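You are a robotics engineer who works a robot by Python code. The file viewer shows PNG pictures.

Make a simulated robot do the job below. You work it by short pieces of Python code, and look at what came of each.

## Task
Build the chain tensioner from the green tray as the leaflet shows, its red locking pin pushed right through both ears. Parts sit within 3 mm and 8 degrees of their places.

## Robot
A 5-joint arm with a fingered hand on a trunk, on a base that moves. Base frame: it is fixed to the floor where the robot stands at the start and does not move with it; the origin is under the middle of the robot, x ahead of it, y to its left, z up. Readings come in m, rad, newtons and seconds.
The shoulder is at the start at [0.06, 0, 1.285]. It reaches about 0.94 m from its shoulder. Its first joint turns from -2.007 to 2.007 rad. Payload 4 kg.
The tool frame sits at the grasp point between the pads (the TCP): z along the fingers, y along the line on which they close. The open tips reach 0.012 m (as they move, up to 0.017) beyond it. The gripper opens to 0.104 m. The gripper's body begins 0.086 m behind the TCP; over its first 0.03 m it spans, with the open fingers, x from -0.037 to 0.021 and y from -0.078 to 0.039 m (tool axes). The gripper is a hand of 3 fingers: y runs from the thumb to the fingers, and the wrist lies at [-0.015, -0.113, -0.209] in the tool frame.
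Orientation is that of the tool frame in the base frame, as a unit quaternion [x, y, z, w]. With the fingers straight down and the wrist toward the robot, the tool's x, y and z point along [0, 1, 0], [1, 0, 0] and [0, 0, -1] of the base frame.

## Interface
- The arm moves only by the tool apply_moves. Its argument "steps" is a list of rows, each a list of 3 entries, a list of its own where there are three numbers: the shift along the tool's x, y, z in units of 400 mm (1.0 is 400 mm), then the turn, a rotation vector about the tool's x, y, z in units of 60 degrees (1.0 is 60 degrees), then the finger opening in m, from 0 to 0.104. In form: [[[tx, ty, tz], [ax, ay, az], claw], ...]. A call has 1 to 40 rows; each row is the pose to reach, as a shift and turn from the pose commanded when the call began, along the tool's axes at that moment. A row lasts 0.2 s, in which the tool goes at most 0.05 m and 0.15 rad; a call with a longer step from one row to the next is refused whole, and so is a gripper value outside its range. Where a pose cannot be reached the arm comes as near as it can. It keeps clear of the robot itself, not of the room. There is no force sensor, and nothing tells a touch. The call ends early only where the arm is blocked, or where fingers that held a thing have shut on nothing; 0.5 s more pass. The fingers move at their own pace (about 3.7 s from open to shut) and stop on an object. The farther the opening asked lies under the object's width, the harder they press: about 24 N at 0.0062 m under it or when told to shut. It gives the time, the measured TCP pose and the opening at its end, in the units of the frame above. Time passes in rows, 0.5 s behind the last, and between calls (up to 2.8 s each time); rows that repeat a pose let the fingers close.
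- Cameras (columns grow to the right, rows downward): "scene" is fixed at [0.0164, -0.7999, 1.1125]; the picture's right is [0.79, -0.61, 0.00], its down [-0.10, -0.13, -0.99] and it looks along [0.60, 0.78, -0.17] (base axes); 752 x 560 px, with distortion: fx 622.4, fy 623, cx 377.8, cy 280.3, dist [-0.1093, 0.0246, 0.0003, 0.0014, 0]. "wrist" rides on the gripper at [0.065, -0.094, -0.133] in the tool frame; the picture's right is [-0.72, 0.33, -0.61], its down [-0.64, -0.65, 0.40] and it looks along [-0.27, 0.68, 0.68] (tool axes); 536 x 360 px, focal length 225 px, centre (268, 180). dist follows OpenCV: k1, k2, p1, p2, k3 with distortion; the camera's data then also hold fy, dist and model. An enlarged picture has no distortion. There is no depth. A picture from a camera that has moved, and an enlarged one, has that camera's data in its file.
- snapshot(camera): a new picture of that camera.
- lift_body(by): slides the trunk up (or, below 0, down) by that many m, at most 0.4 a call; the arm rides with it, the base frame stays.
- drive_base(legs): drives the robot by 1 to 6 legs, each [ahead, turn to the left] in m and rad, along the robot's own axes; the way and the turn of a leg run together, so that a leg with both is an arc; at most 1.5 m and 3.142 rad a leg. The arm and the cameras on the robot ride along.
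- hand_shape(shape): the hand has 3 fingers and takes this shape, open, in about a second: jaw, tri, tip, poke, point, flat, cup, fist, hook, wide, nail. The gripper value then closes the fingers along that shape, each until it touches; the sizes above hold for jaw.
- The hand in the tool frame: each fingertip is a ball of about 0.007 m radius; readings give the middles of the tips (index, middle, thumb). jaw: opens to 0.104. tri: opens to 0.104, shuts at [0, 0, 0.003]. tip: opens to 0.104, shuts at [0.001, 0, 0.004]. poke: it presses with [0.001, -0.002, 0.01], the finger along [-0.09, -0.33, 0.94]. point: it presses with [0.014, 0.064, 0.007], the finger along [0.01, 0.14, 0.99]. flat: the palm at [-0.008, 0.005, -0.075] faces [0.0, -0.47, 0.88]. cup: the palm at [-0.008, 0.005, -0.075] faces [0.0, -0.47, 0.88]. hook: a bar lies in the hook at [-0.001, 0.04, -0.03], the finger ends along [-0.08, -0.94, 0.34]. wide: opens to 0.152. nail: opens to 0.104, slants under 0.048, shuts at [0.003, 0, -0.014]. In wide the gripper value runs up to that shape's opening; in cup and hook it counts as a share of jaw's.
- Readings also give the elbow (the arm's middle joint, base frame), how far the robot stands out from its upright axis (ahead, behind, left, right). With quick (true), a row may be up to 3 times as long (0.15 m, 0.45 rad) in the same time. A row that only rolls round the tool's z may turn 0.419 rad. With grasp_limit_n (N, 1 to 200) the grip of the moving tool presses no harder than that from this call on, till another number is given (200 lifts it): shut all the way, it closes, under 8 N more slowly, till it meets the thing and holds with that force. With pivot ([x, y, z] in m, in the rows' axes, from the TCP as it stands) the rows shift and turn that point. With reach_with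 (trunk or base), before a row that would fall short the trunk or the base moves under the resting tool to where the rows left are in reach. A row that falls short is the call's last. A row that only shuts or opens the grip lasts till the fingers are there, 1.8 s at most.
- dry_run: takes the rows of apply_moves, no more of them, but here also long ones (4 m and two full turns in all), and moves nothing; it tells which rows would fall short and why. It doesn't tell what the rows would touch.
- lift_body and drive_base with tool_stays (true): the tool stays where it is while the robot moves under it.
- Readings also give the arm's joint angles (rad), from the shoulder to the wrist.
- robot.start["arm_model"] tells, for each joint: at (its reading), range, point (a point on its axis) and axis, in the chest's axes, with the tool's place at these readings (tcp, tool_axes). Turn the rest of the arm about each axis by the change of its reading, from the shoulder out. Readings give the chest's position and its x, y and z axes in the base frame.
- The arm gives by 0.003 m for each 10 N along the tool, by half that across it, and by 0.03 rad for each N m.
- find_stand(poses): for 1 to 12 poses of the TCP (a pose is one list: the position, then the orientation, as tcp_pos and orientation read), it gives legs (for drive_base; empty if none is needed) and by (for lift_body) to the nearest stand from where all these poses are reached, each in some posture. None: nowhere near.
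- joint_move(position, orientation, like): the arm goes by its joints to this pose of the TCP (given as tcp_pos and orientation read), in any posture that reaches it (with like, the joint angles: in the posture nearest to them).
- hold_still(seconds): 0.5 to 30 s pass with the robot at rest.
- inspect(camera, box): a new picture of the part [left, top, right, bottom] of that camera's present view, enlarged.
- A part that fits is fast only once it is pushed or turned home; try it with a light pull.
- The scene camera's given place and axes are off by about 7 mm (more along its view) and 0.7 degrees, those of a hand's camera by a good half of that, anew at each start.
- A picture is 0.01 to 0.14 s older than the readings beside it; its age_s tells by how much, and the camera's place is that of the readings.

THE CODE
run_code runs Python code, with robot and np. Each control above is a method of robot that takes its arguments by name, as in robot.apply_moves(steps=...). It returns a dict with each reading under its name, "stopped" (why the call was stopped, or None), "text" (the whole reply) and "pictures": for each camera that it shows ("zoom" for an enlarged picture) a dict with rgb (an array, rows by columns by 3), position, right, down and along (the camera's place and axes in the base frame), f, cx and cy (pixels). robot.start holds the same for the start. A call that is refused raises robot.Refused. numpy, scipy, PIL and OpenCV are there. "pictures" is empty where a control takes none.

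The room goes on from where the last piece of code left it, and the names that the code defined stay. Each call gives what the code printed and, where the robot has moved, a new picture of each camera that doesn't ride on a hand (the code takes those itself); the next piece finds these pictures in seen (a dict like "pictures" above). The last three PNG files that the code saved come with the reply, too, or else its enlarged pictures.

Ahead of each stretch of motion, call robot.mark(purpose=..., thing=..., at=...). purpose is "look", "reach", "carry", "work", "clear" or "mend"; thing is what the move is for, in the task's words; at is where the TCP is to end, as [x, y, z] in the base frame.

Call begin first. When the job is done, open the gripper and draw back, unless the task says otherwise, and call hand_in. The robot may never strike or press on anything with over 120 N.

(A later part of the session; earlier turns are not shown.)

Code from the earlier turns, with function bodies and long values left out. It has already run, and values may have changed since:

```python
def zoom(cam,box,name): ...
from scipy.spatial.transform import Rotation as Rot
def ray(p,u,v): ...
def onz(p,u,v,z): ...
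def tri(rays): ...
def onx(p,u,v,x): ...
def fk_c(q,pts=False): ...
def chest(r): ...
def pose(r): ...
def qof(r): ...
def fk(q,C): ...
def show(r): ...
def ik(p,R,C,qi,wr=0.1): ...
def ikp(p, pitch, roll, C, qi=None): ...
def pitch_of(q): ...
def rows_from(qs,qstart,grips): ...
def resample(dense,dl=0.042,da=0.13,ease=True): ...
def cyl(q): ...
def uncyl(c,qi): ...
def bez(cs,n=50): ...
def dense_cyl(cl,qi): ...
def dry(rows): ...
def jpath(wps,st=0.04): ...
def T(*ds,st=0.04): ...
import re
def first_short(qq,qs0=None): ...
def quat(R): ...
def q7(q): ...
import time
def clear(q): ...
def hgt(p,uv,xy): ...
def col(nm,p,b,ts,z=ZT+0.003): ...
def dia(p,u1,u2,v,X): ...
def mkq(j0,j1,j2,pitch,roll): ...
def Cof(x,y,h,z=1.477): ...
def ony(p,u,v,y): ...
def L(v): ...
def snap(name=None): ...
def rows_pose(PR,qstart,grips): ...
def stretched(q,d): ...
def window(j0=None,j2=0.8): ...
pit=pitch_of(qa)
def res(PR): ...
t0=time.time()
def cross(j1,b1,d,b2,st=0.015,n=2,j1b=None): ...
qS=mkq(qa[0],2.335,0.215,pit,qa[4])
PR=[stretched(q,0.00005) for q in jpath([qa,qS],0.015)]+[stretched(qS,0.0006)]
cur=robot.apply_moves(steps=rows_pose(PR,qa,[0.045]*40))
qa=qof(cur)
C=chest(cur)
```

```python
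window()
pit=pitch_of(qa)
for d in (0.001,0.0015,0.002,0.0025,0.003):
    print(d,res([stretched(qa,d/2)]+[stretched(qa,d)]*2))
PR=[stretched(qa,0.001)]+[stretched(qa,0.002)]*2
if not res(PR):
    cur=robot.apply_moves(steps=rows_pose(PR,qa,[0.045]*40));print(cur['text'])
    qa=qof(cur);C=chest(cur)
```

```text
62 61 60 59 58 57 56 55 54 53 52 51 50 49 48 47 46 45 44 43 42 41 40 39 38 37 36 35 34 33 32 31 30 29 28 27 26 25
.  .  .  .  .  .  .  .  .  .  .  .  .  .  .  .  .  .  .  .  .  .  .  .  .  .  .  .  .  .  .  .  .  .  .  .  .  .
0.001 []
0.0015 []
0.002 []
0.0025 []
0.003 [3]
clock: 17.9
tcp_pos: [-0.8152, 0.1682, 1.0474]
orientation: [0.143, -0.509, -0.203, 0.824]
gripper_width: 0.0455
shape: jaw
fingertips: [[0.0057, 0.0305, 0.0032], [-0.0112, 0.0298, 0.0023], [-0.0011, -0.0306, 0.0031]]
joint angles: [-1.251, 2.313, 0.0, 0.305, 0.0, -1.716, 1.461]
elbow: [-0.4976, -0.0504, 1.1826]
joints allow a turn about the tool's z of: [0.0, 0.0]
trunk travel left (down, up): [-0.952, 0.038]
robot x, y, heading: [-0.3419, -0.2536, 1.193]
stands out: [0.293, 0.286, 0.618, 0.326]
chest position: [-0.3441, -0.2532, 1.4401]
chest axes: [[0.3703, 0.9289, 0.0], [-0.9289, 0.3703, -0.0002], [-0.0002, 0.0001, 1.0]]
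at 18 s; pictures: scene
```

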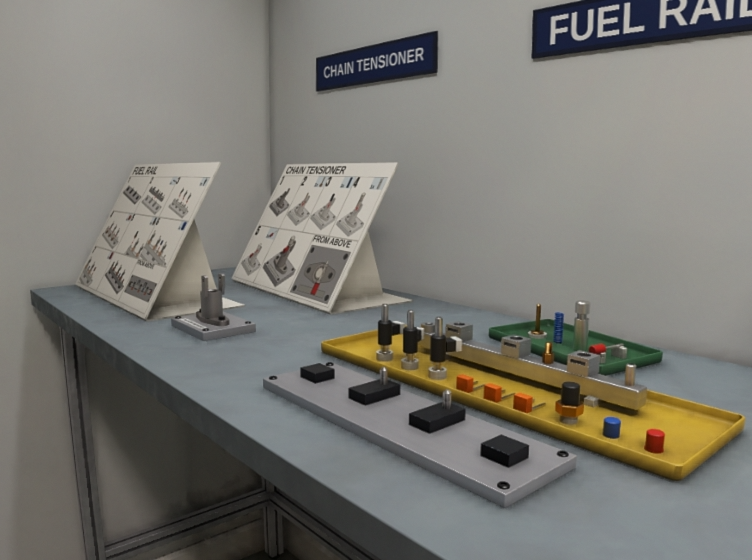

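```python
def probe(d,st=0.002):
    d=np.array(d,float);qq=jpath([qa,qa+d],st);i,t=first_short(qq);print(d,None if i is None else qq[i],t)
probe([0,0.07,0,-0.07,0]);probe([0,-0.07,0,0.07,0]);probe([0,0,0.3,-0.2,0],0.01);probe([0,0,-0.09,0.09,0],0.005);probe([0.15,0,0,0,0],0.005);probe([-0.35,0,0,0,0],0.01)
j1s=np.arange(2.36,2.27,-0.003)
print(j1s)
for j2 in (0.8,1.4):
    print(''.join({'O':'O','o':'o'}.get(clear(np.array([qa[0],j1,j2,-1.2,0.1])),'.') for j1 in j1s))
j1s=np.arange(1.9,1.7,-0.005)
print(''.join({'O':'O','o':'o'}.get(clear(np.array([qa[0],j1,0.8,-1.2,0.1])),'.') for j1 in j1s))
print(robot.dry_run(steps=[[[0,0,0],[0,0,0],0.045]])['text']);pr,Rr=pose(cur);print(pr+np.array(cur['fingertips'])@Rr.T)
```

```text
[ 0.    0.07  0.   -0.07  0.  ] [-1.251   2.3227  0.305  -1.7257  1.461 ] (row 5: the arm would meet the robot's body; short by 0.005 m and 0.0 rad; the last pose i
[ 0.   -0.07  0.    0.07  0.  ] [-1.251   2.2897  0.305  -1.6927  1.461 ] (row 12: the arm would meet the robot's body; short by 0.003 m and 0.0 rad; another postur
[ 0.   0.   0.3 -0.2  0. ] [-1.251   2.313   0.345  -1.7427  1.461 ] (row 4: the arm would meet the robot's body; short by 0.006 m and 0.0 rad; another posture
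[ 0.    0.   -0.09  0.09  0.  ] [-1.251   2.313   0.2813 -1.6923  1.461 ] (row 5: the arm would meet the robot's body; short by 0.004 m and 0.0 rad; the last pose i
[0.15 0.   0.   0.   0.  ] [-1.236  2.313  0.305 -1.716  1.461] (row 3: the arm would meet the robot's body; short by 0.003 m and 0.0 rad; the last pose i
[-0.35  0.    0.    0.    0.  ] [-1.2704  2.313   0.305  -1.716   1.461 ] (row 2: the arm would meet the robot's body; short by 0.009 m and 0.017 rad; the last pose
[2.36  2.357 2.354 2.351 2.348 2.345 2.342 2.339 2.336 2.333 2.33  2.327 2.324 2.321 2.318 2.315 2.312 2.309 2.306 2.303 2.3   2.297 2.294 2.291 2.288 2.285
 2.282 2.279 2.276 2.273]
..............oo..............
..............o...............
.......................ooooooooooooooooo
every row is in reach
fingertips at the last pose, as now bent (base frame): [[-0.81, 0.191, 1.068], [-0.816, 0.199, 1.054], [-0.824, 0.141, 1.036]]
[[-0.81    0.1921  1.0668]
 [-0.8161  0.1996  1.0529]
 [-0.8242  0.1418  1.0344]]
at 18 s; pictures: scene
```

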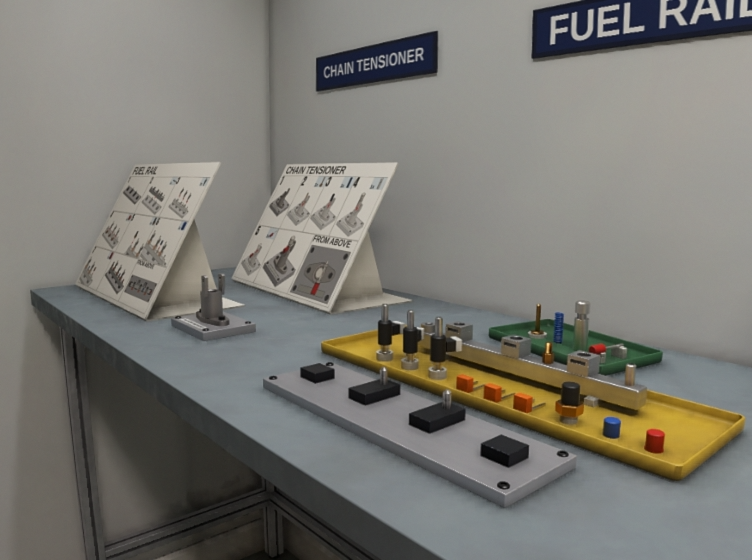

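```python
ds=(-0.0004,-0.0002,0,0.0001,0.0002,0.0003,0.0004,0.0006,0.0008,0.001,0.0015,0.002)
print(ds)
for n in (1,2):
  for j1 in np.arange(2.301,2.335,0.003):
    qS=mkq(qa[0],j1,0.215,pit,qa[4])
    print(n,round(j1,3),' '.join('.' if n in res([stretched(qS,d)]*n) else 'O' for d in ds))
j1s=np.arange(2.33,2.30,-0.001)
for j0 in np.arange(-1.29,-1.21,0.01):
    print(round(j0,3),''.join({'O':'O','o':'o'}.get(clear(np.array([j0,j1,1.2,-1.2,1.461])),'.') for j1 in j1s))
```

```text
(-0.0004, -0.0002, 0, 0.0001, 0.0002, 0.0003, 0.0004, 0.0006, 0.0008, 0.001, 0.0015, 0.002)
1 2.301 . . . . . . . . . . . .
1 2.304 . . . . . . . . . . . .
1 2.307 . . . . . . . . . . . .
1 2.31 . . . . . . . . . . . .
1 2.313 . . . . . . . . . . . .
1 2.316 . . . . . . . . . . . .
1 2.319 . . . . . . . . . . . .
1 2.322 . . . . . . . . . . . .
1 2.325 . . . . . . . . . . . .
1 2.328 . . . . . . . . . . . .
1 2.331 . . . . . . . . . . . .
1 2.334 . . . . . . . . . . . .
2 2.301 . . . . . . . . . . . .
2 2.304 . . . . . . . . . . . .
2 2.307 . . . . . . . . . . . .
2 2.31 . . . . . . . . . . . .
2 2.313 . . . . . . . . . . . .
2 2.316 . . . . . . . . . . . .
2 2.319 . . . . . . . . . . . .
2 2.322 . . . . . . . . . . . .
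2 2.325 . . . . . . . . . . . .
2 2.328 . . . . . . . . . . . .
2 2.331 . . . . . . . . . . . .
2 2.334 . . . . . . . . . . . .
-1.29 ...............................
-1.28 ...........o...................
-1.27 ...........oo..................
-1.26 ...........ooo.................
-1.25 ..........ooooo................
-1.24 ...........oooooo..............
-1.23 ...........ooooooo.............
-1.22 ...........ooooooooo...........
-1.21 ...........oooooooooo..........
at 18 s; pictures: scene
```

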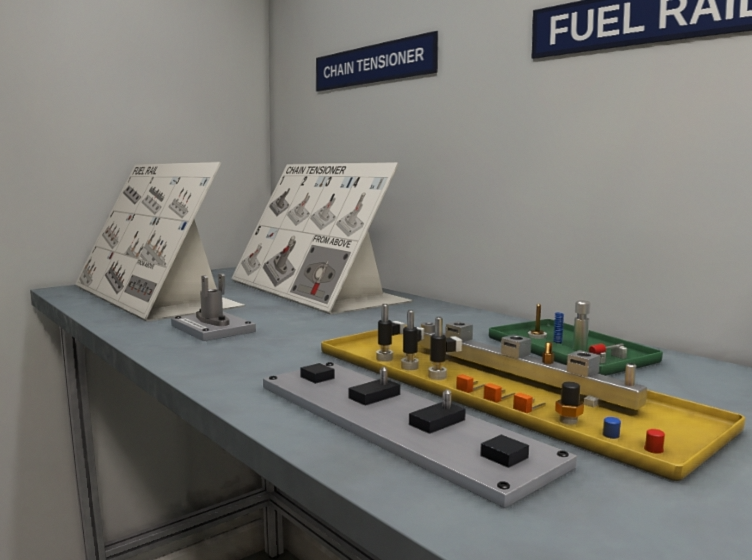

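```python
pm,Rm=fk(qa,C);pr,Rr=pose(cur);print('model-reading',pm-pr,Rot.from_matrix(Rm@Rr.T).as_rotvec())
j1s=np.arange(2.335,2.295,-0.002);print(j1s)
good=[]
for d in (0.001,0.0005,0,-0.0005,-0.001,-0.002):
    o=''
    for j1 in j1s:
        qW=mkq(-1.24,j1,0.035,np.radians(-45),np.pi/2)
        t=dry(rows_pose([stretched(qW,d)],qa,[0.045]))
        k='another posture' in t;o+='o' if k else '.'
        if k:good.append((d,j1))
    print(d,o)
```

```text
model-reading [0.0012 0.0003 0.002 ] [-0.0002  0.0028 -0.0008]
[2.335 2.333 2.331 2.329 2.327 2.325 2.323 2.321 2.319 2.317 2.315 2.313 2.311 2.309 2.307 2.305 2.303 2.301 2.299 2.297 2.295]
0.001 .....................
0.0005 oo...................
0 ...ooo...............
-0.0005 ......ooo............
-0.001 ......ooo............
-0.002 ......ooo............
at 18 s; pictures: scene
```

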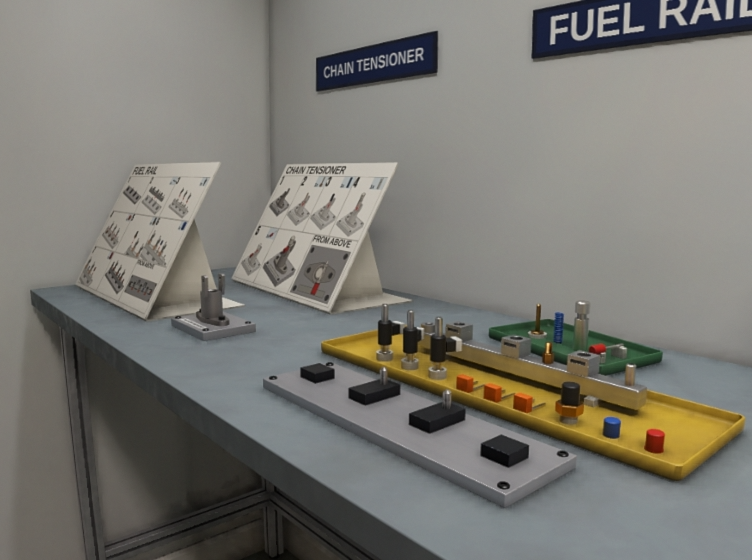

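```python
off=np.array([-0.0012,-0.0012,-0.0007])
done=False;msgs=[]
for d in (-0.001,-0.0005,-0.002):
    for j1 in (2.319,2.316,2.322,2.313,2.325):
        qW=mkq(-1.22,j1,0.035,np.radians(-45),np.pi/2)
        p_,R_=stretched(qW,d);pp=C[0]+C[1]@p_+off;RR=C[1]@R_
        robot.mark(purpose='reach',thing='brass spring guide in the green tray (raise the hand over the bench)',at=L(pp))
        try:
            cur=robot.joint_move(position=L(pp),orientation=quat(RR),like=q7(qW));print(d,j1,cur['text']);done=True;break
        except robot.Refused as e:msgs.append((d,j1,str(e)))
    if done:break
print(msgs)
qa=qof(cur);C=chest(cur)
```

```text
[(-0.001, 2.319, 'it found no way there; nothing moved'), (-0.001, 2.316, 'it found no way there; nothing moved'), (-0.001, 2.322, 'it found no way there; nothing moved'), (-0.001, 2.313, 'it found no way there; nothing moved'), (-0.001, 2.325, 'it found no way there; nothing moved'), (-0.0005, 2.319, 'it found no way there; nothing moved'), (-0.0005, 2.316, 'it found no way there; nothing moved'), (-0.0005, 2.322, 'it found no way there; nothing moved'), (-0.0005, 2.313, 'it found no way there; nothing moved'), (-0.0005, 2.325, 'it found no way there; nothing moved'), (-0.002, 2.319, 'it found no way there; nothing moved'), (-0.002, 2.316, 'it found no way there; nothing moved'), (-0.002, 2.322, 'it found no way there; nothing moved'), (-0.002, 2.313, 'it found no way there; nothing moved'), (-0.002, 2.325, 'it found no way there; nothing moved')]
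at 18 s; pictures: scene
```

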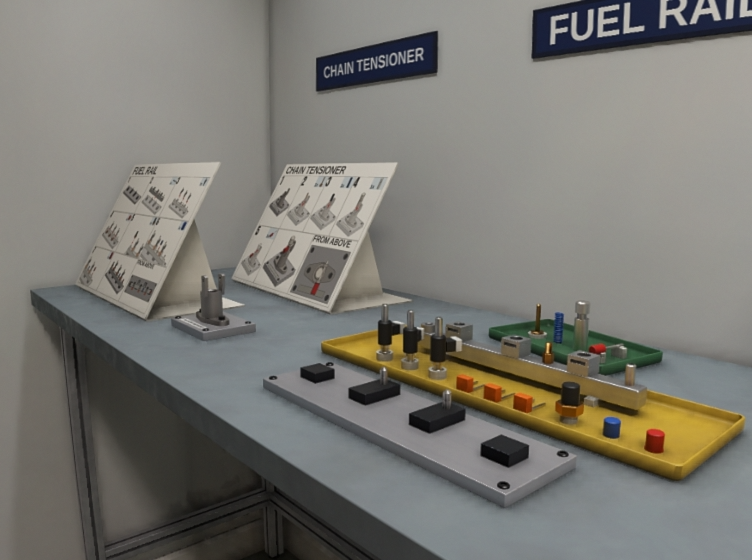

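```python
t0=time.time()
done=False;msgs=set();n=0
for j2 in (0.10,0.14):
    for d in sorted(np.arange(-0.0012,0.00121,0.0001),key=abs):
        qW=mkq(-1.21,2.316,j2,np.radians(-45),np.pi/2)
        p_,R_=stretched(qW,d);pp=C[0]+C[1]@p_+off;RR=C[1]@R_
        robot.mark(purpose='reach',thing='brass spring guide in the green tray (raise the hand over the bench)',at=L(pp))
        try:
            cur=robot.joint_move(position=L(pp),orientation=quat(RR),like=q7(qW));print(d,j2,cur['text']);done=True;break
        except robot.Refused as e:msgs.add(str(e));n+=1
        if time.time()-t0>150:break
    if done:break
print(msgs,n,time.time()-t0)
qa=qof(cur);C=chest(cur)
```

```text
{'it found no way there; nothing moved'} 50 3.9162542819976807
at 18 s; pictures: scene
```

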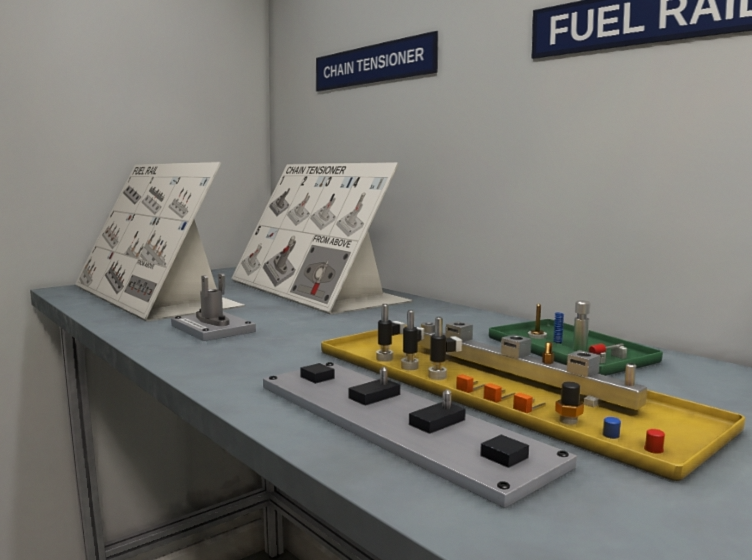

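```python
qq=[qa+np.array([0.0005*i,0.0015*i,0,-0.0015*i,0]) for i in range(1,41)]
robot.mark(purpose='mend',thing='arm posture, to reach over the bench',at=L(fk(qq[-1],C)[0]))
cur=robot.apply_moves(steps=rows_from(qq,qa,[0.045]*40));print(cur['text'])
qa=qof(cur);C=chest(cur);window()
```

```text
clock: 19.4
tcp_pos: [-0.813, 0.1665, 1.0466]
orientation: [0.143, -0.508, -0.204, 0.825]
gripper_width: 0.0455
shape: jaw
fingertips: [[0.0057, 0.0305, 0.0032], [-0.0112, 0.0298, 0.0023], [-0.0011, -0.0306, 0.0031]]
joint angles: [-1.251, 2.309, 0.0, 0.319, 0.0, -1.726, 1.461]
elbow: [-0.4976, -0.0504, 1.1826]
out of reach, approached as far as the arm can: row 7 (row 7: the arm would meet the robot's body; short by 0.004 m and 0.0 rad)
joints allow a turn about the tool's z of: [0.0, 0.0]
trunk travel left (down, up): [-0.952, 0.038]
robot x, y, heading: [-0.3419, -0.2536, 1.193]
stands out: [0.293, 0.286, 0.616, 0.326]
chest position: [-0.3441, -0.2532, 1.4401]
chest axes: [[0.3703, 0.9289, 0.0], [-0.9289, 0.3703, -0.0002], [-0.0002, 0.0001, 1.0]]
62 61 60 59 58 57 56 55 54 53 52 51 50 49 48 47 46 45 44 43 42 41 40 39 38 37 36 35 34 33 32 31 30 29 28 27 26 25
.  .  .  .  .  .  .  .  .  .  .  .  .  .  .  .  .  .  .  .  .  .  .  .  .  .  .  .  .  .  .  .  .  .  .  .  .  .
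at 19 s; pictures: scene
```

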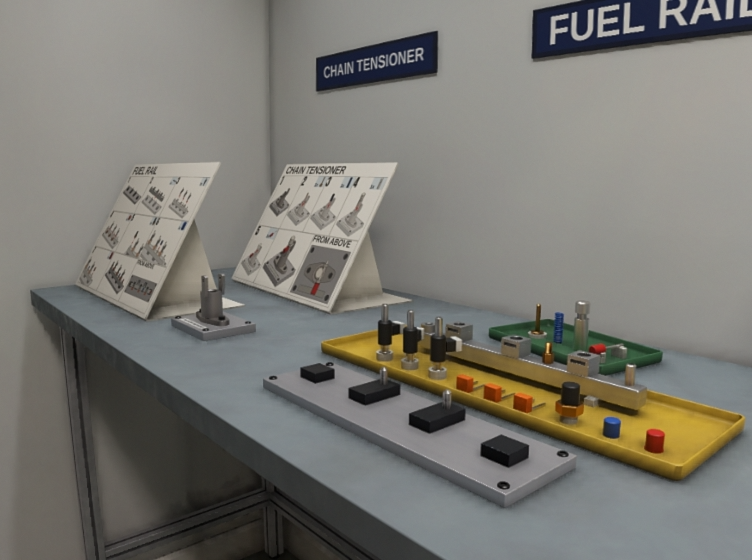

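```python
j1s=np.arange(2.335,2.28,-0.001)
print('      ',''.join(str(round(j*100)%10) if round(j*1000)%10==0 else ' ' for j in j1s))
for j0 in np.arange(-1.30,-1.13,0.01):
    print('%.3f'%j0,''.join({'O':'O','o':'o'}.get(clear(np.array([j0,j1,1.2,-1.2,1.461])),'.') for j1 in j1s))
j1s=np.arange(1.9,1.7,-0.005)
print(''.join({'O':'O','o':'o'}.get(clear(np.array([-1.251,j1,0.8,-1.2,0.1])),'.') for j1 in j1s))
print(robot.dry_run(steps=[[[0,0,0],[0,0,0],0.045]])['text']);pr,Rr=pose(cur);print(pr+np.array(cur['fingertips'])@Rr.T)
probe([0,0.07,0,-0.07,0]);probe([0,-0.07,0,0.07,0]);probe([0,0,0,0.7,0],0.02);probe([0,0,0,0,-0.7],0.02)
```

```text
3         2         1         0         9         8
-1.300 ........................................................
-1.290 ........................................................
-1.280 ...................o....................................
-1.270 ...................oo...................................
-1.260 ...................oooo.................................
-1.250 ..................ooooo.................................
-1.240 ...................oooooo...............................
-1.230 ..................oooooooo..............................
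-1.220 ...................ooooooooo............................
-1.210 ...................ooooooooooo..........................
-1.200 ...................oooooooooooo.........................
-1.190 ...................oooooooooooooo.......................
-1.180 ...................ooooooo..............................
-1.170 ........................................................
-1.160 ........................................................
-1.150 ........................................................
-1.140 ........................................................
-1.130 ........................................................
......................oooooooooooooooooo
every row is in reach
fingertips at the last pose, as now bent (base frame): [[-0.808, 0.19, 1.066], [-0.814, 0.198, 1.052], [-0.821, 0.139, 1.034]]
[[-0.8077  0.1904  1.066 ]
 [-0.8139  0.1979  1.0521]
 [-0.8221  0.1401  1.0336]]
[ 0.    0.07  0.   -0.07  0.  ] [-1.251   2.3187  0.319  -1.7357  1.461 ] (row 5: the arm would meet the robot's body; short by 0.004 m and 0.0 rad; the last pose i
[ 0.   -0.07  0.    0.07  0.  ] [-1.251   2.2954  0.319  -1.7124  1.461 ] (row 7: the arm would meet the robot's body; short by 0.004 m and 0.0 rad; the last pose i
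[0.  0.  0.  0.7 0. ] [-1.251  2.309  0.319 -1.666  1.461] (row 3: the arm would meet the robot's body; short by 0.005 m and 0.017 rad; another postu
[ 0.   0.   0.   0.  -0.7] [-1.251  2.309  0.319 -1.726  0.941] (row 26: the arm would meet the robot's body; short by 0.002 m and 0.052 rad; another post
at 19 s; pictures: scene
```

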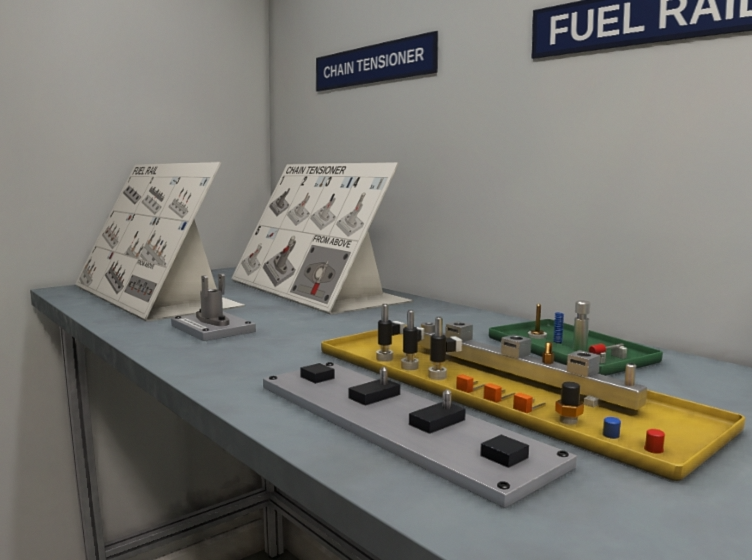

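```python
robot.mark(purpose='mend',thing='arm posture, to reach over the bench',at=cur['tcp_pos'])
try:
    cur=robot.lift_body(by=0.001,tool_stays=True);print(cur['text'])
except robot.Refused as e:print('refused',e)
qa=qof(cur);C=chest(cur);window()
```

```text
clock: 19.9
tcp_pos: [-0.813, 0.1664, 1.0464]
orientation: [0.143, -0.508, -0.204, 0.825]
gripper_width: 0.0455
shape: jaw
fingertips: [[0.0057, 0.0305, 0.0032], [-0.0112, 0.0298, 0.0023], [-0.0011, -0.0306, 0.0031]]
joint angles: [-1.251, 2.311, 0.0, 0.319, 0.0, -1.726, 1.461]
elbow: [-0.4976, -0.0504, 1.1826]
out of reach, approached as far as the arm can: row 1
trunk travel left (down, up): [-0.952, 0.038]
robot x, y, heading: [-0.3419, -0.2536, 1.193]
stands out: [0.293, 0.286, 0.616, 0.326]
chest position: [-0.3441, -0.2532, 1.4401]
chest axes: [[0.3703, 0.9289, 0.0], [-0.9289, 0.3703, -0.0002], [-0.0002, 0.0001, 1.0]]
62 61 60 59 58 57 56 55 54 53 52 51 50 49 48 47 46 45 44 43 42 41 40 39 38 37 36 35 34 33 32 31 30 29 28 27 26 25
.  .  .  .  .  .  .  .  .  .  .  .  .  .  .  .  .  .  .  .  .  .  .  .  .  .  .  .  .  .  .  .  .  .  .  .  .  .
at 20 s; pictures: scene
```

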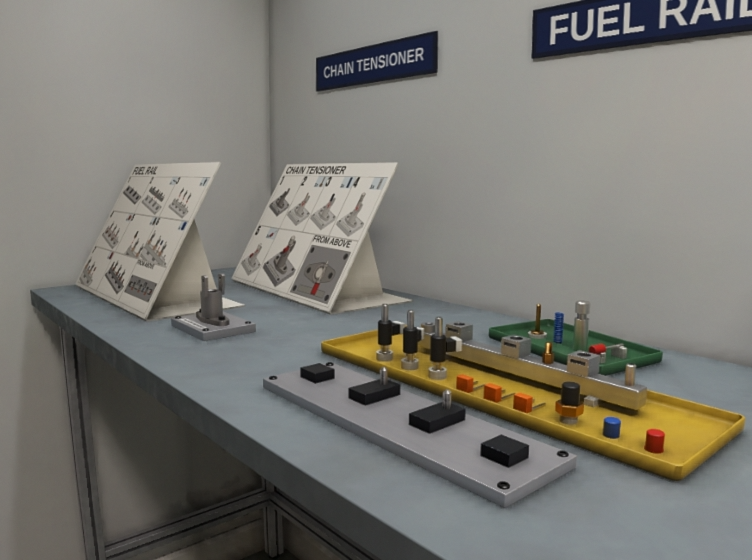

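```python
def freeb():
    lo,hi=1.7,1.95
    for _ in range(9):
        m=(lo+hi)/2
        if clear(np.array([-1.251,m,0.8,-1.2,0.1])) in 'oO':lo=m
        else:hi=m
    return round(lo,4)
def winw(j0=-1.25,lo=2.27,hi=2.40,st=0.001):
    ok=[j for j in np.arange(lo,hi,st) if clear(np.array([j0,j,1.2,-1.2,1.461])) in 'oO']
    return (round(min(ok),4),round(max(ok),4)) if ok else None
print(freeb(),winw(lo=2.3,hi=2.34))
for k in range(4):
    qq=[qa+np.array([0,0.002*i,0,-0.002*i,0]) for i in (1,2)]
    cur=robot.apply_moves(steps=rows_from(qq,qa,[0.045]*40));qa=qof(cur)
    print(qa,cur['tcp_pos'],[l for l in cur['text'].split('\n') if 'row' in l],freeb(),winw(lo=2.3,hi=2.34))
```

```text
1.7928 (np.float64(2.315), np.float64(2.319))
[-1.251  2.307  0.332 -1.737  1.461] [-0.8122, 0.1659, 1.0467] [] 1.7864 (np.float64(2.316), np.float64(2.321))
[-1.251  2.32   0.314 -1.731  1.461] [-0.8102, 0.1645, 1.0443] [] 1.7894 (np.float64(2.316), np.float64(2.32))
[-1.251  2.318  0.316 -1.731  1.461] [-0.8103, 0.1645, 1.0444] [] 1.7923 (np.float64(2.315), np.float64(2.318))
[-1.251  2.307  0.34  -1.744  1.461] [-0.8092, 0.1638, 1.0431] [] 1.7884 (np.float64(2.313), np.float64(2.317))
at 22 s; pictures: scene
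```

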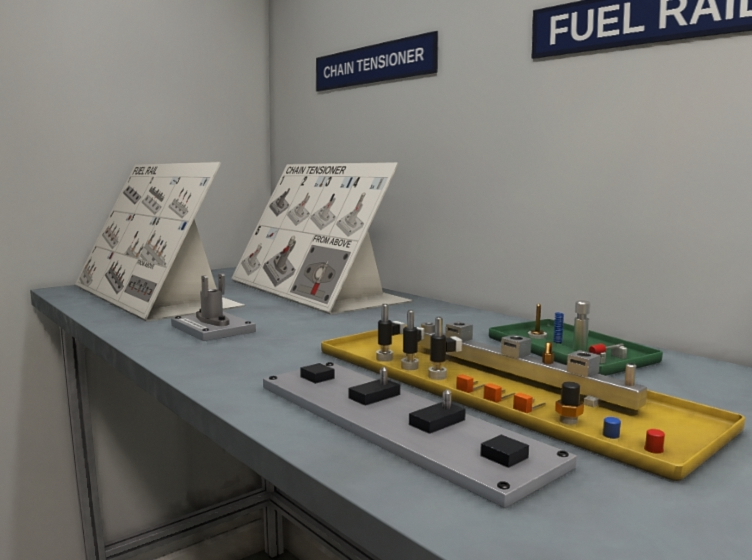

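```python
C=chest(cur)
for qb in ([-1.25,1.0,1.5,0.0,0.0],[-1.25,1.4,1.3,-1.0,1.0],[-1.25,1.6,1.3,-1.6,1.461]):
    qb=np.array(qb);pp,RR=fk(qb,C);print(pp,clear(qb))
    robot.mark(purpose='mend',thing='arm posture, to reach over the bench',at=L(pp))
    t0=time.time()
    try:
        cur=robot.joint_move(position=L(pp),orientation=quat(RR));print(cur['text']);break
    except robot.Refused as e:print(qb,'refused',e,time.time()-t0)
qa=qof(cur);C=chest(cur)
```

```text
[-0.8366  0.2167  1.1206] o
[-1.25  1.    1.5   0.    0.  ] refused it found no way there; nothing moved 0.3185255527496338
[-0.9264  0.2626  1.1197] o
[-1.25  1.4   1.3  -1.    1.  ] refused it found no way there; nothing moved 0.39028429985046387
[-0.8678  0.2147  1.1311] o
[-1.25   1.6    1.3   -1.6    1.461] refused it found no way there; nothing moved 0.3285830020904541
at 22 s; pictures: scene
```

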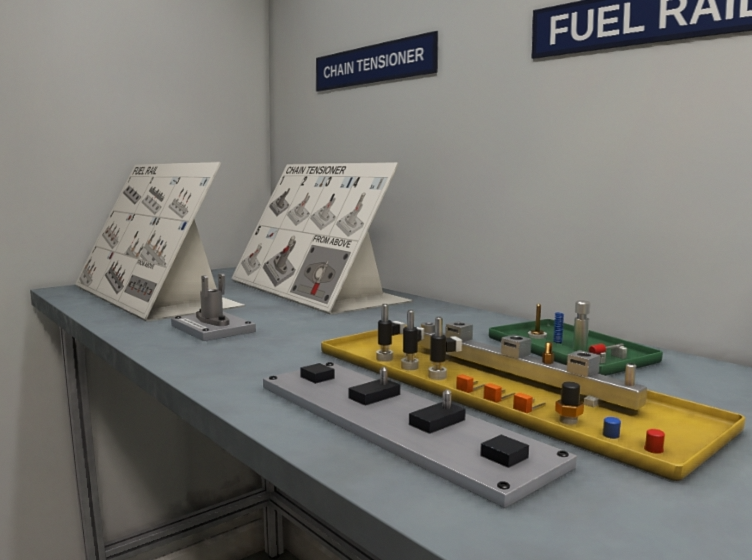

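```python
def lines(r):return [l for l in r['text'].split('\n') if 'row' in l or 'stopped' in l]
qq=jpath([qa,qa+np.array([0.053,0.003,0,-0.003,0])],0.014)
print(res([fk_c(q) for q in qq]))
if not res([fk_c(q) for q in qq]):
    robot.mark(purpose='mend',thing='arm posture, to reach over the bench',at=L(fk(qq[-1],C)[0]))
    cur=robot.apply_moves(steps=rows_from(qq,qa,[0.045]*40));qa=qof(cur);C=chest(cur)
    print(qa,cur['tcp_pos'],lines(cur),freeb(),winw(qa[0],2.29,2.34))
```

```text
[1, 2, 3, 4]
at 22 s; pictures: scene
```

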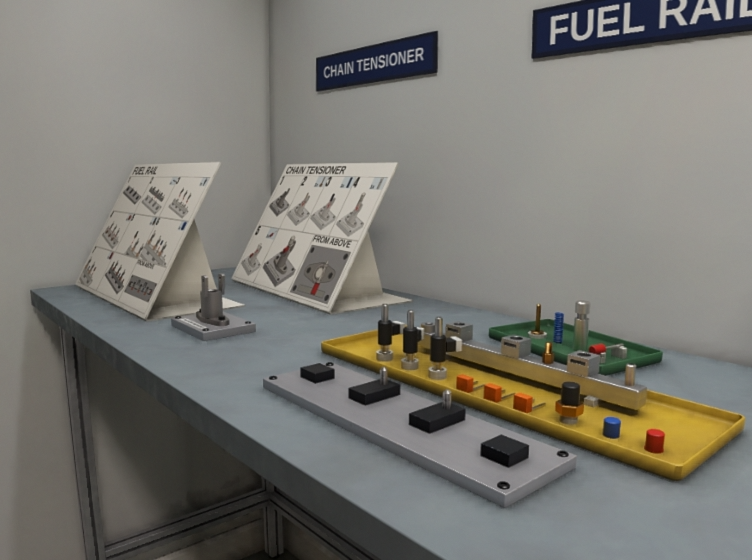

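```python
ds=(-0.0006,-0.0004,-0.0003,-0.0002,-0.0001,0,0.0001,0.0002,0.0003,0.0004,0.0006)
for dj in np.arange(-0.012,0.0121,0.002):
    o=[]
    for d in ds:
        qq=[q+np.array([0,dj,0,-dj,0]) for q in jpath([qa,qa+np.array([0.053,0,0,0,0])],0.014)]
        o.append(str(len(res([stretched(q,d) for q in qq]))))
    print('%.3f'%dj,' '.join(o))
```

```text
-0.012 4 2 2 2 3 3 3 3 3 3 1
-0.010 4 2 2 3 3 3 3 3 3 3 2
-0.008 3 2 3 3 3 3 3 3 3 1 3
-0.006 2 2 3 3 3 3 3 3 1 1 3
-0.004 2 3 3 3 3 3 3 1 1 2 4
-0.002 1 3 3 3 3 3 1 1 2 3 4
0.000 1 3 3 3 3 3 1 2 2 4 4
0.002 2 3 3 3 3 1 2 2 2 4 4
0.004 3 3 3 3 4 2 2 2 3 4 4
0.006 3 3 3 3 1 2 2 4 4 4 4
0.008 3 3 3 1 2 2 4 4 4 4 4
0.010 3 3 1 2 2 3 4 4 4 4 4
0.012 3 4 2 2 3 4 4 4 4 4 4
at 22 s; pictures: scene
```

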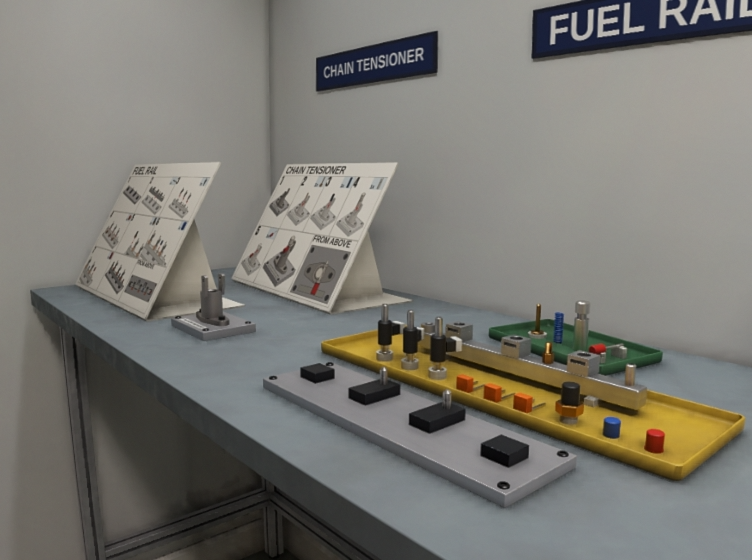

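```python
def off_pose(q,dj,d):return stretched(q+np.array([0,dj,0,-dj,0]),d)
PR=[]
for q in jpath([qa,qa+np.array([0.053,0,0,0,0])],0.014):
    ds=np.arange(-0.0006,0.00101,0.00005)
    ok=[not res(PR+[off_pose(q,0,d)]) for d in ds]
    print(''.join('O' if k else '.' for k in ok))
    if not any(ok):break
    d=np.median(ds[np.array(ok)]);d=ds[np.array(ok)][np.argmin(abs(ds[np.array(ok)]-d))];print(d)
    PR.append(off_pose(q,0,d))
q=qa+np.array([0.053,0,0,0,0])
print(''.join('.' if res([off_pose(q,0,d)]) else 'O' for d in ds))
```

```text
O............OOOOOO..............
0.0001500000000000004
O..........OOOOOOOO..............
0.00010000000000000037
OOOOOOOOO........................
-0.00039999999999999986
OOOOOOOOOOOOOOOO.................
-0.0002499999999999998
......................OO.........
at 22 s; pictures: scene
```

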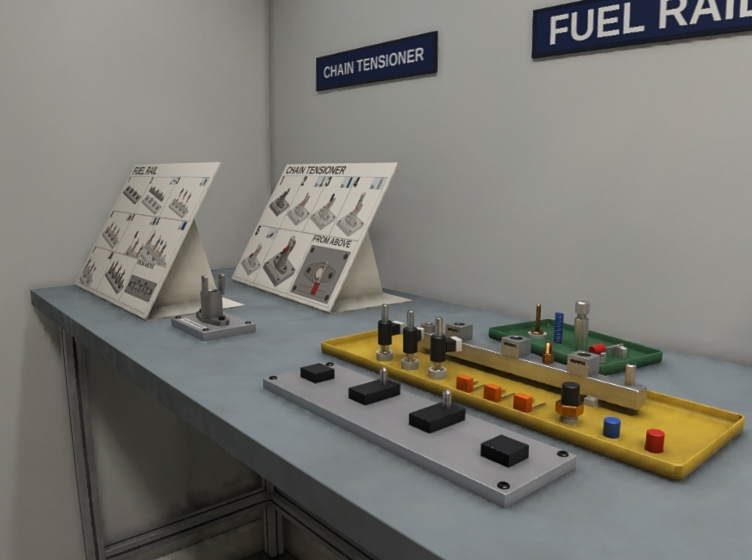

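```python
def run(PR,g=0.045):
    global cur,qa,C
    cur=robot.apply_moves(steps=rows_pose(PR,qa,[g]*40));qa=qof(cur);C=chest(cur)
    print(qa,cur['tcp_pos'],cur['chest position'],lines(cur))
robot.mark(purpose='mend',thing='arm posture, to reach over the bench',at=L(fk(q,C)[0]))
run([off_pose(q,0,0.000525)]);print(freeb(),winw(qa[0],2.29,2.34))
```

```text
[-1.236  2.313  0.332 -1.738  1.461] [-0.8034, 0.1713, 1.043] [-0.3438, -0.2528, 1.4401] ["out of reach, approached as far as the arm can: row 1 (row 1: the arm would meet the robot's body; short by 0.021 m and 0.035 rad)"]
1.7952 (np.float64(2.309), np.float64(2.315))
at 23 s; pictures: scene
```

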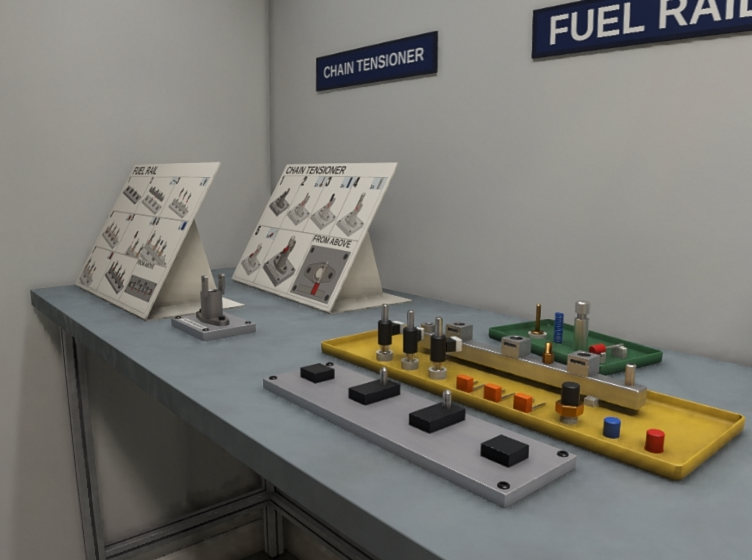

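```python
def cmd_off():
    # commanded pose minus model pose, from dry-run fingertip places (dithered against rounding)
    rng=np.random.default_rng(0);pm,Rm=fk(qa,C);ft=np.array(cur['fingertips']);o=[]
    for _ in range(12):
        t=rng.uniform(-0.001,0.001,3)
        f=np.array(robot.dry_run(steps=[[L(t/0.4),[0,0,0],cur['gripper_width']]])['fingertips at the last pose, as now bent (base frame)'])
        o.append((f-(pm+(ft+t)@Rm.T)).mean(0))
    return np.mean(o,0)
off=cmd_off();print(off)
def try_jm(cands,pitch=np.radians(-45),roll=np.pi/2,j0=-1.2):
    global cur,qa,C
    msgs={}
    for j1,j2,d in cands:
        qW=mkq(j0,j1,j2,pitch,roll)
        p_,R_=stretched(qW,d);pp=C[0]+C[1]@p_+off;RR=C[1]@R_
        robot.mark(purpose='mend',thing='arm posture, to reach over the bench',at=L(pp))
        try:
            cur=robot.joint_move(position=L(pp),orientation=quat(RR),like=q7(qW));print(j1,j2,d,cur['text']);qa=qof(cur);C=chest(cur);return True
        except robot.Refused as e:msgs[str(e)]=msgs.get(str(e),0)+1
    print(msgs);return False
c1=[(j1,0.035,d) for d in (-0.0005,0,-0.001) for j1 in sorted(np.arange(2.298,2.3221,0.002),key=lambda x:abs(x-2.311))]
c2=[(2.311,j2,d) for j2 in (0.06,0.1,0.14) for d in sorted(np.arange(-0.001,0.00101,0.0001),key=abs)]
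try_jm(c1+c2,pitch=pitch_of(qa),roll=qa[4])
```

```text
[0.001  0.0001 0.0004]
{'it found no way there; nothing moved': 102}
at 23 s; pictures: scene
```

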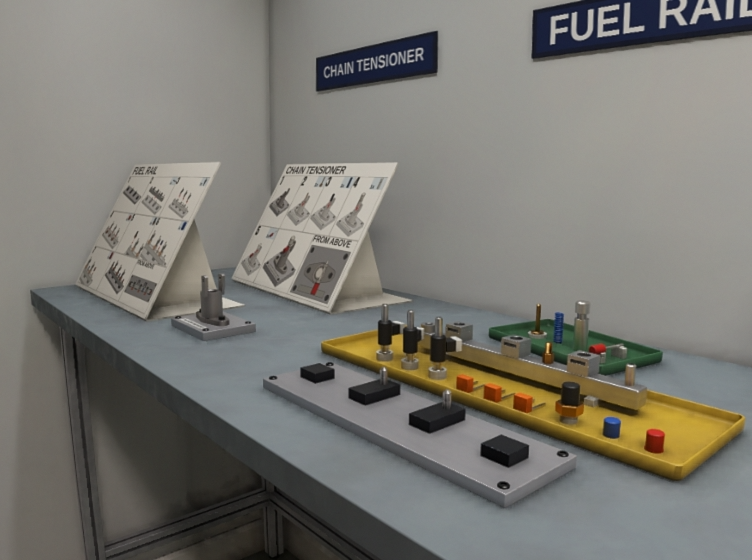

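```python
c2=[(2.311,qa[2],d) for d in sorted(np.arange(-0.0015,0.00151,0.0001),key=abs)]
if not try_jm(c2,pitch=pitch_of(qa),roll=qa[4],j0=-1.198):
    try:robot.joint_move(position=[3,0,1],orientation=[0,0,0,1])
    except robot.Refused as e:print('unreachable ->',e)
```

```text
2.311 0.332 0.0013000000000000012 clock: 23.5
tcp_pos: [-0.7896, 0.1887, 1.0418]
orientation: [0.129, -0.512, -0.227, 0.818]
gripper_width: 0.0455
shape: jaw
fingertips: [[0.0057, 0.0305, 0.0032], [-0.0112, 0.0298, 0.0023], [-0.0011, -0.0306, 0.0031]]
joint angles: [-1.197, 2.32, 0.0, 0.316, 0.0, -1.731, 1.459]
elbow: [-0.4858, -0.0454, 1.1786]
trunk travel left (down, up): [-0.952, 0.038]
robot x, y, heading: [-0.3419, -0.2536, 1.193]
stands out: [0.322, 0.286, 0.601, 0.326]
chest position: [-0.3442, -0.2531, 1.4401]
chest axes: [[0.3703, 0.9289, 0.0], [-0.9289, 0.3703, -0.0003], [-0.0003, 0.0001, 1.0]]
at 23 s; pictures: scene
```

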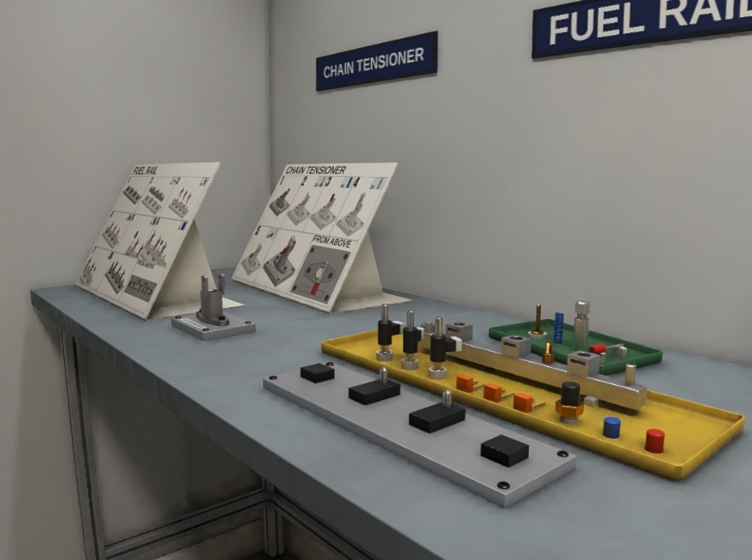

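```python
print(freeb(),winw(qa[0],2.28,2.35))
off=cmd_off();print(off)
c1=[(j1,0.035,d) for d in (0,0.0005,-0.0005,0.001,-0.001,0.0015,-0.0015) for j1 in sorted(np.arange(2.300,2.3261,0.002),key=lambda x:abs(x-2.314))]
c2=[(2.314,j2,d) for j2 in (0.06,0.09,0.12,0.15) for d in sorted(np.arange(-0.002,0.00251,0.0001),key=abs)]
try_jm(c1+c2,pitch=pitch_of(qa),roll=qa[4],j0=-1.198)
```

```text
1.7894 (np.float64(2.314), np.float64(2.326))
[-0.0006  0.0002  0.0002]
2.314 0.15 0.002400000000000002 clock: 24.2
tcp_pos: [-0.7881, 0.1928, 1.0434]
orientation: [0.128, -0.512, -0.226, 0.819]
gripper_width: 0.0455
shape: jaw
fingertips: [[0.0057, 0.0305, 0.0032], [-0.0112, 0.0298, 0.0023], [-0.0011, -0.0306, 0.0031]]
joint angles: [-1.196, 2.335, 0.0, 0.283, 0.0, -1.714, 1.459]
elbow: [-0.4842, -0.0472, 1.1779]
trunk travel left (down, up): [-0.952, 0.038]
robot x, y, heading: [-0.3419, -0.2536, 1.193]
stands out: [0.324, 0.286, 0.601, 0.326]
chest position: [-0.3438, -0.2533, 1.4401]
chest axes: [[0.3703, 0.9289, 0.0], [-0.9289, 0.3703, 0.0], [0.0, 0.0, 1.0]]
stopped: the arm was blocked (arm near the robot's body); the commanded pose is now the measured one
at 24 s; pictures: scene
```

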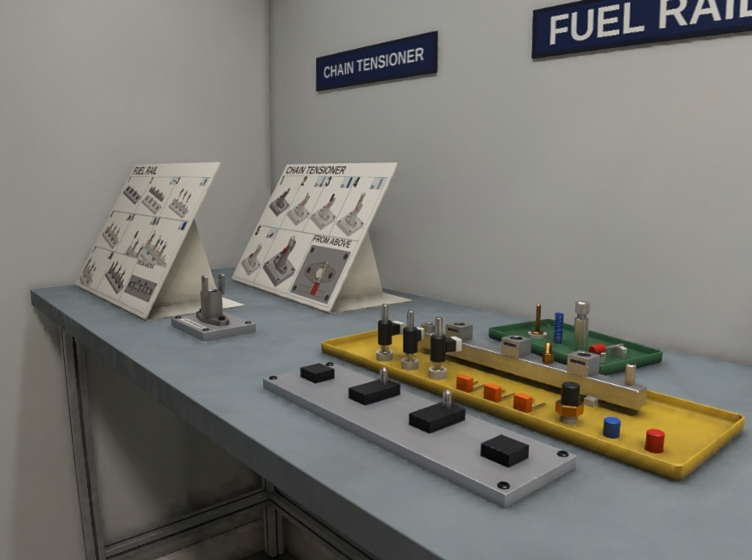

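```python
print(freeb())
def wmap(j0s,hi=2.38,lo=2.27,st=0.002):
    j1s=np.arange(hi,lo,-st)
    print('      ',''.join(str(round(j*100)%10) if round(j*1000)%10==0 else ' ' for j in j1s))
    for j0 in j0s:
        print('%.3f'%j0,''.join({'O':'O','o':'o'}.get(clear(np.array([j0,j1,1.2,-1.2,1.461])),'.') for j1 in j1s))
wmap([-1.8,-1.6,-1.4,-1.3,-1.25,-1.22,-1.2,-1.18,-1.16,-1.14])
print(cmd_off())
```

```text
1.7908
       8    7    6    5    4    3    2    1    0    9    8    
-1.800 .......................................................
-1.600 .......................................................
-1.400 .......................................................
-1.300 ...........................oo..........................
-1.250 ...........................ooooo.......................
-1.220 ...........................oooooooo....................
-1.200 ...........................ooooooooo...................
-1.180 ...........................ooooooo.....................
-1.160 .......................................................
-1.140 .......................................................
[-0.0003 -0.0007 -0.0007]
at 24 s; pictures: scene
```

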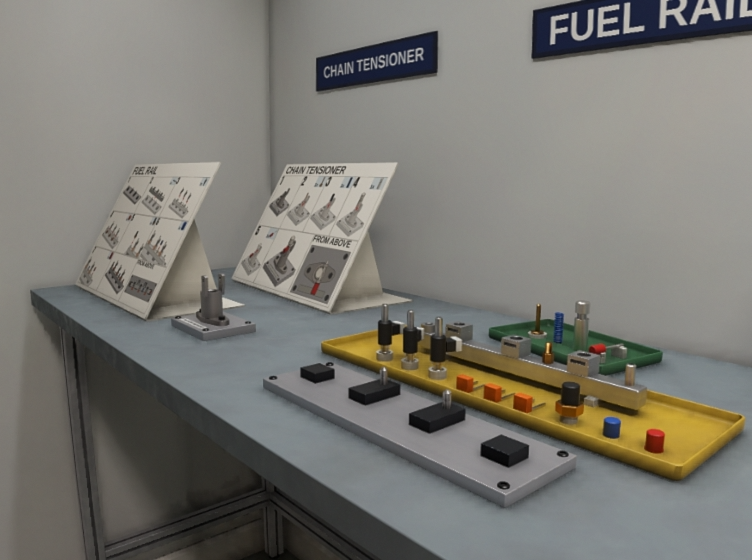

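```python
off=cmd_off()
c2=[(2.319,j2,d) for j2 in (0.06,0.09,0.12,0.15) for d in sorted(np.arange(-0.001,0.00451,0.0001),key=lambda x:abs(x-0.002))]
try_jm(c2,pitch=pitch_of(qa),roll=qa[4],j0=-1.198)
print(freeb());wmap([-1.3,-1.25,-1.2])
```

```text
2.319 0.12 0.004200000000000002 clock: 25.1
tcp_pos: [-0.8293, 0.2277, 1.0884]
orientation: [0.128, -0.514, -0.224, 0.818]
gripper_width: 0.0455
shape: jaw
fingertips: [[0.0057, 0.0305, 0.0032], [-0.0112, 0.0298, 0.0023], [-0.0011, -0.0306, 0.0031]]
joint angles: [-1.197, 2.309, 0.0, 0.138, 0.0, -1.538, 1.459]
elbow: [-0.4881, -0.0438, 1.183]
trunk travel left (down, up): [-0.952, 0.038]
robot x, y, heading: [-0.3419, -0.2536, 1.193]
stands out: [0.341, 0.286, 0.652, 0.326]
chest position: [-0.3439, -0.2539, 1.4396]
chest axes: [[0.3703, 0.9289, 0.0001], [-0.9289, 0.3703, 0.0001], [0.0001, -0.0001, 1.0]]
1.7889
       8    7    6    5    4    3    2    1    0    9    8    
-1.300 .......................................................
-1.250 ...............................ooo.....................
-1.200 ...............................ooooooo.................
at 25 s; pictures: scene
```

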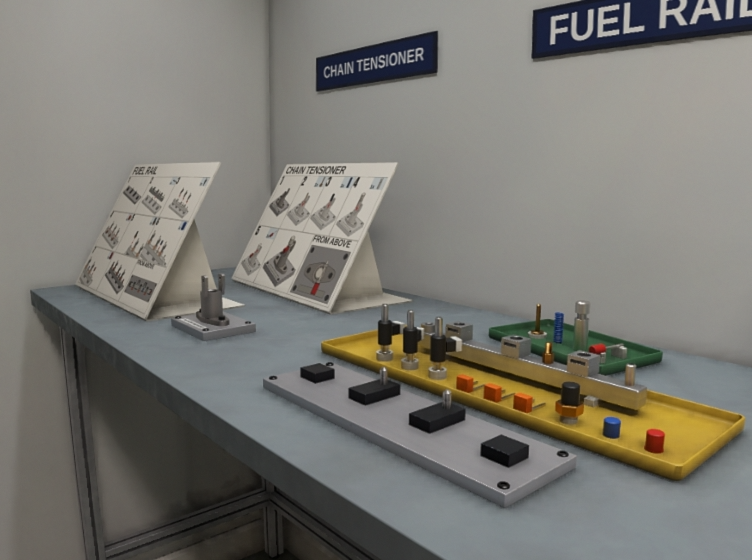

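```python
pit=pitch_of(qa)
ds=(-0.0006,-0.0004,-0.0003,-0.0002,-0.0001,0,0.0001,0.0002,0.0003,0.0004,0.0006)
for st in (0.012,0.035):
  for dj in np.arange(-0.008,0.0081,0.004):
    o=[]
    for d in ds:
        qq=jpath([qa,mkq(qa[0],qa[1],0.035,pit,qa[4])],st)
        o.append(str(len(res([off_pose(q,dj,d) for q in qq]))))
    print(st,'%.3f'%dj,' '.join(o))
```

```text
0.012 -0.008 3 1 2 3 4 4 7 8 8 9 9
0.012 -0.004 2 1 1 1 2 3 4 5 6 7 9
0.012 0.000 2 2 0 0 0 1 3 3 5 5 7
0.012 0.004 5 3 2 1 0 0 0 2 3 3 6
0.012 0.008 7 5 4 3 1 1 0 0 0 2 3
0.035 -0.008 3 1 1 1 1 1 2 2 2 3 3
0.035 -0.004 3 1 1 1 1 1 1 1 1 2 3
0.035 0.000 2 3 3 3 1 1 1 1 1 1 2
0.035 0.004 3 2 3 3 3 2 0 1 1 1 1
0.035 0.008 3 2 2 1 1 1 0 0 0 1 1
at 25 s; pictures: scene
```

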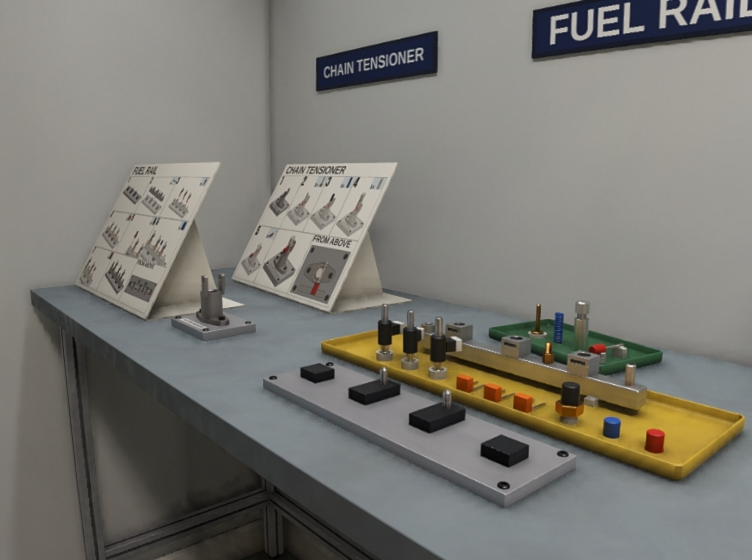

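```python
qq=jpath([qa,mkq(qa[0],qa[1],0.035,pit,qa[4])],0.012)
robot.mark(purpose='mend',thing='arm posture, to reach over the bench',at=L(fk(qq[-1],C)[0]))
run([off_pose(q,0.002,-0.0001) for q in qq]);wmap([-1.25,-1.2])
```

```text
[-1.197  2.316  0.066 -1.471  1.459] [-0.8396, 0.2365, 1.1031] [-0.3438, -0.2527, 1.4401] ["stopped in row 7: the arm was blocked (arm near the robot's body); the commanded pose is now the measured one"]
       8    7    6    5    4    3    2    1    0    9    8    
-1.250 .............................ooooo.....................
-1.200 .............................ooooooooo.................
at 27 s; pictures: scene
```

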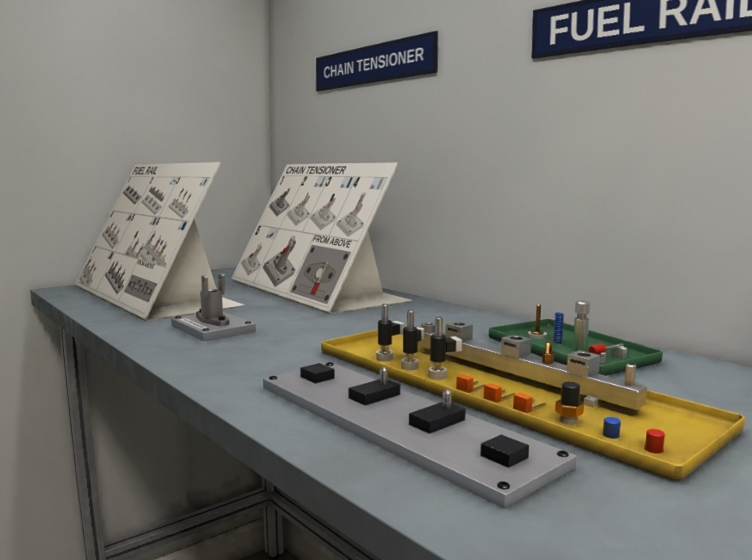

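```python
def best_off(qq,djs=np.arange(-0.008,0.0081,0.002),ds=np.arange(-0.0006,0.00061,0.0002),pr=True):
    M=np.array([[len(res([off_pose(q,dj,d) for q in qq])) for d in ds] for dj in djs])
    if pr:
        for dj,m in zip(djs,M):print('%.3f'%dj,m)
    return M
pit=pitch_of(qa)
qq=jpath([qa,mkq(qa[0],qa[1]-0.002,0.035,pit,qa[4])],0.012)
M=best_off(qq)
```

```text
-0.008 [1 1 1 2 3 3 3]
-0.006 [0 0 0 1 3 3 3]
-0.004 [0 0 0 0 1 3 3]
-0.002 [0 0 0 0 1 2 3]
0.000 [0 0 0 0 0 1 2]
0.002 [0 0 0 0 0 1 2]
0.004 [0 0 0 0 0 0 1]
0.006 [0 0 0 0 0 0 1]
0.008 [1 0 0 0 0 0 1]
at 27 s; pictures: scene
```

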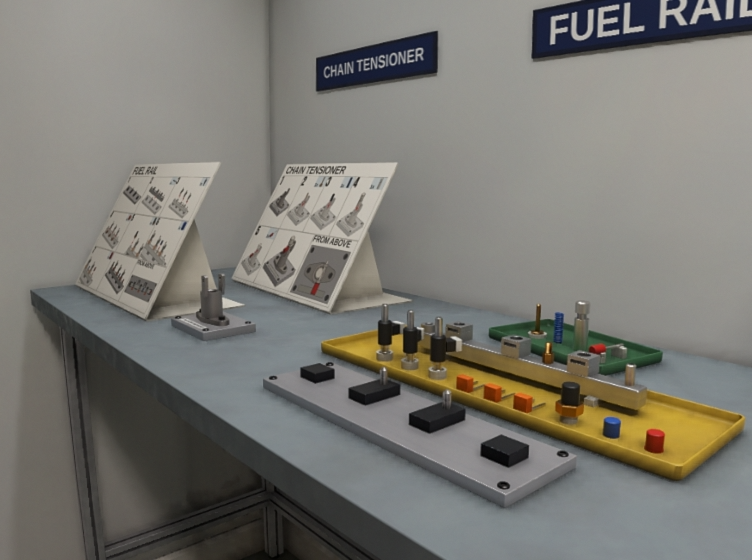

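```python
run([off_pose(q,-0.001,-0.0001) for q in qq]);wmap([-1.25,-1.2])
def lift(by,**k):
    global cur,qa,C
    cur=robot.lift_body(by=float(by),**k);qa=qof(cur);C=chest(cur)
    print('lift',by,qa,cur['tcp_pos'],cur['chest position'],cur['trunk travel left (down, up)'],lines(cur))
robot.mark(purpose='reach',thing='brass spring guide in the green tray (raise the hand over the bench)',at=L(np.array(cur['tcp_pos'])+[0,0,0.038]))
lift(0.038);wmap([-1.25,-1.2])
```

```text
[-1.197  2.32   0.024 -1.433  1.459] [-0.846, 0.2421, 1.1128] [-0.3436, -0.2529, 1.4401] []
       8    7    6    5    4    3    2    1    0    9    8    
-1.250 ............................ooooo......................
-1.200 .............................ooooooo...................
lift 0.038 [-1.197  2.32   0.026 -1.433  1.459] [-0.8467, 0.2424, 1.1495] [-0.3454, -0.2534, 1.4773] [-0.99, 0.0] []
       8    7    6    5    4    3    2    1    0    9    8    
-1.250 .............................oooo......................
-1.200 ..............................ooooooo..................
at 29 s; pictures: scene
```

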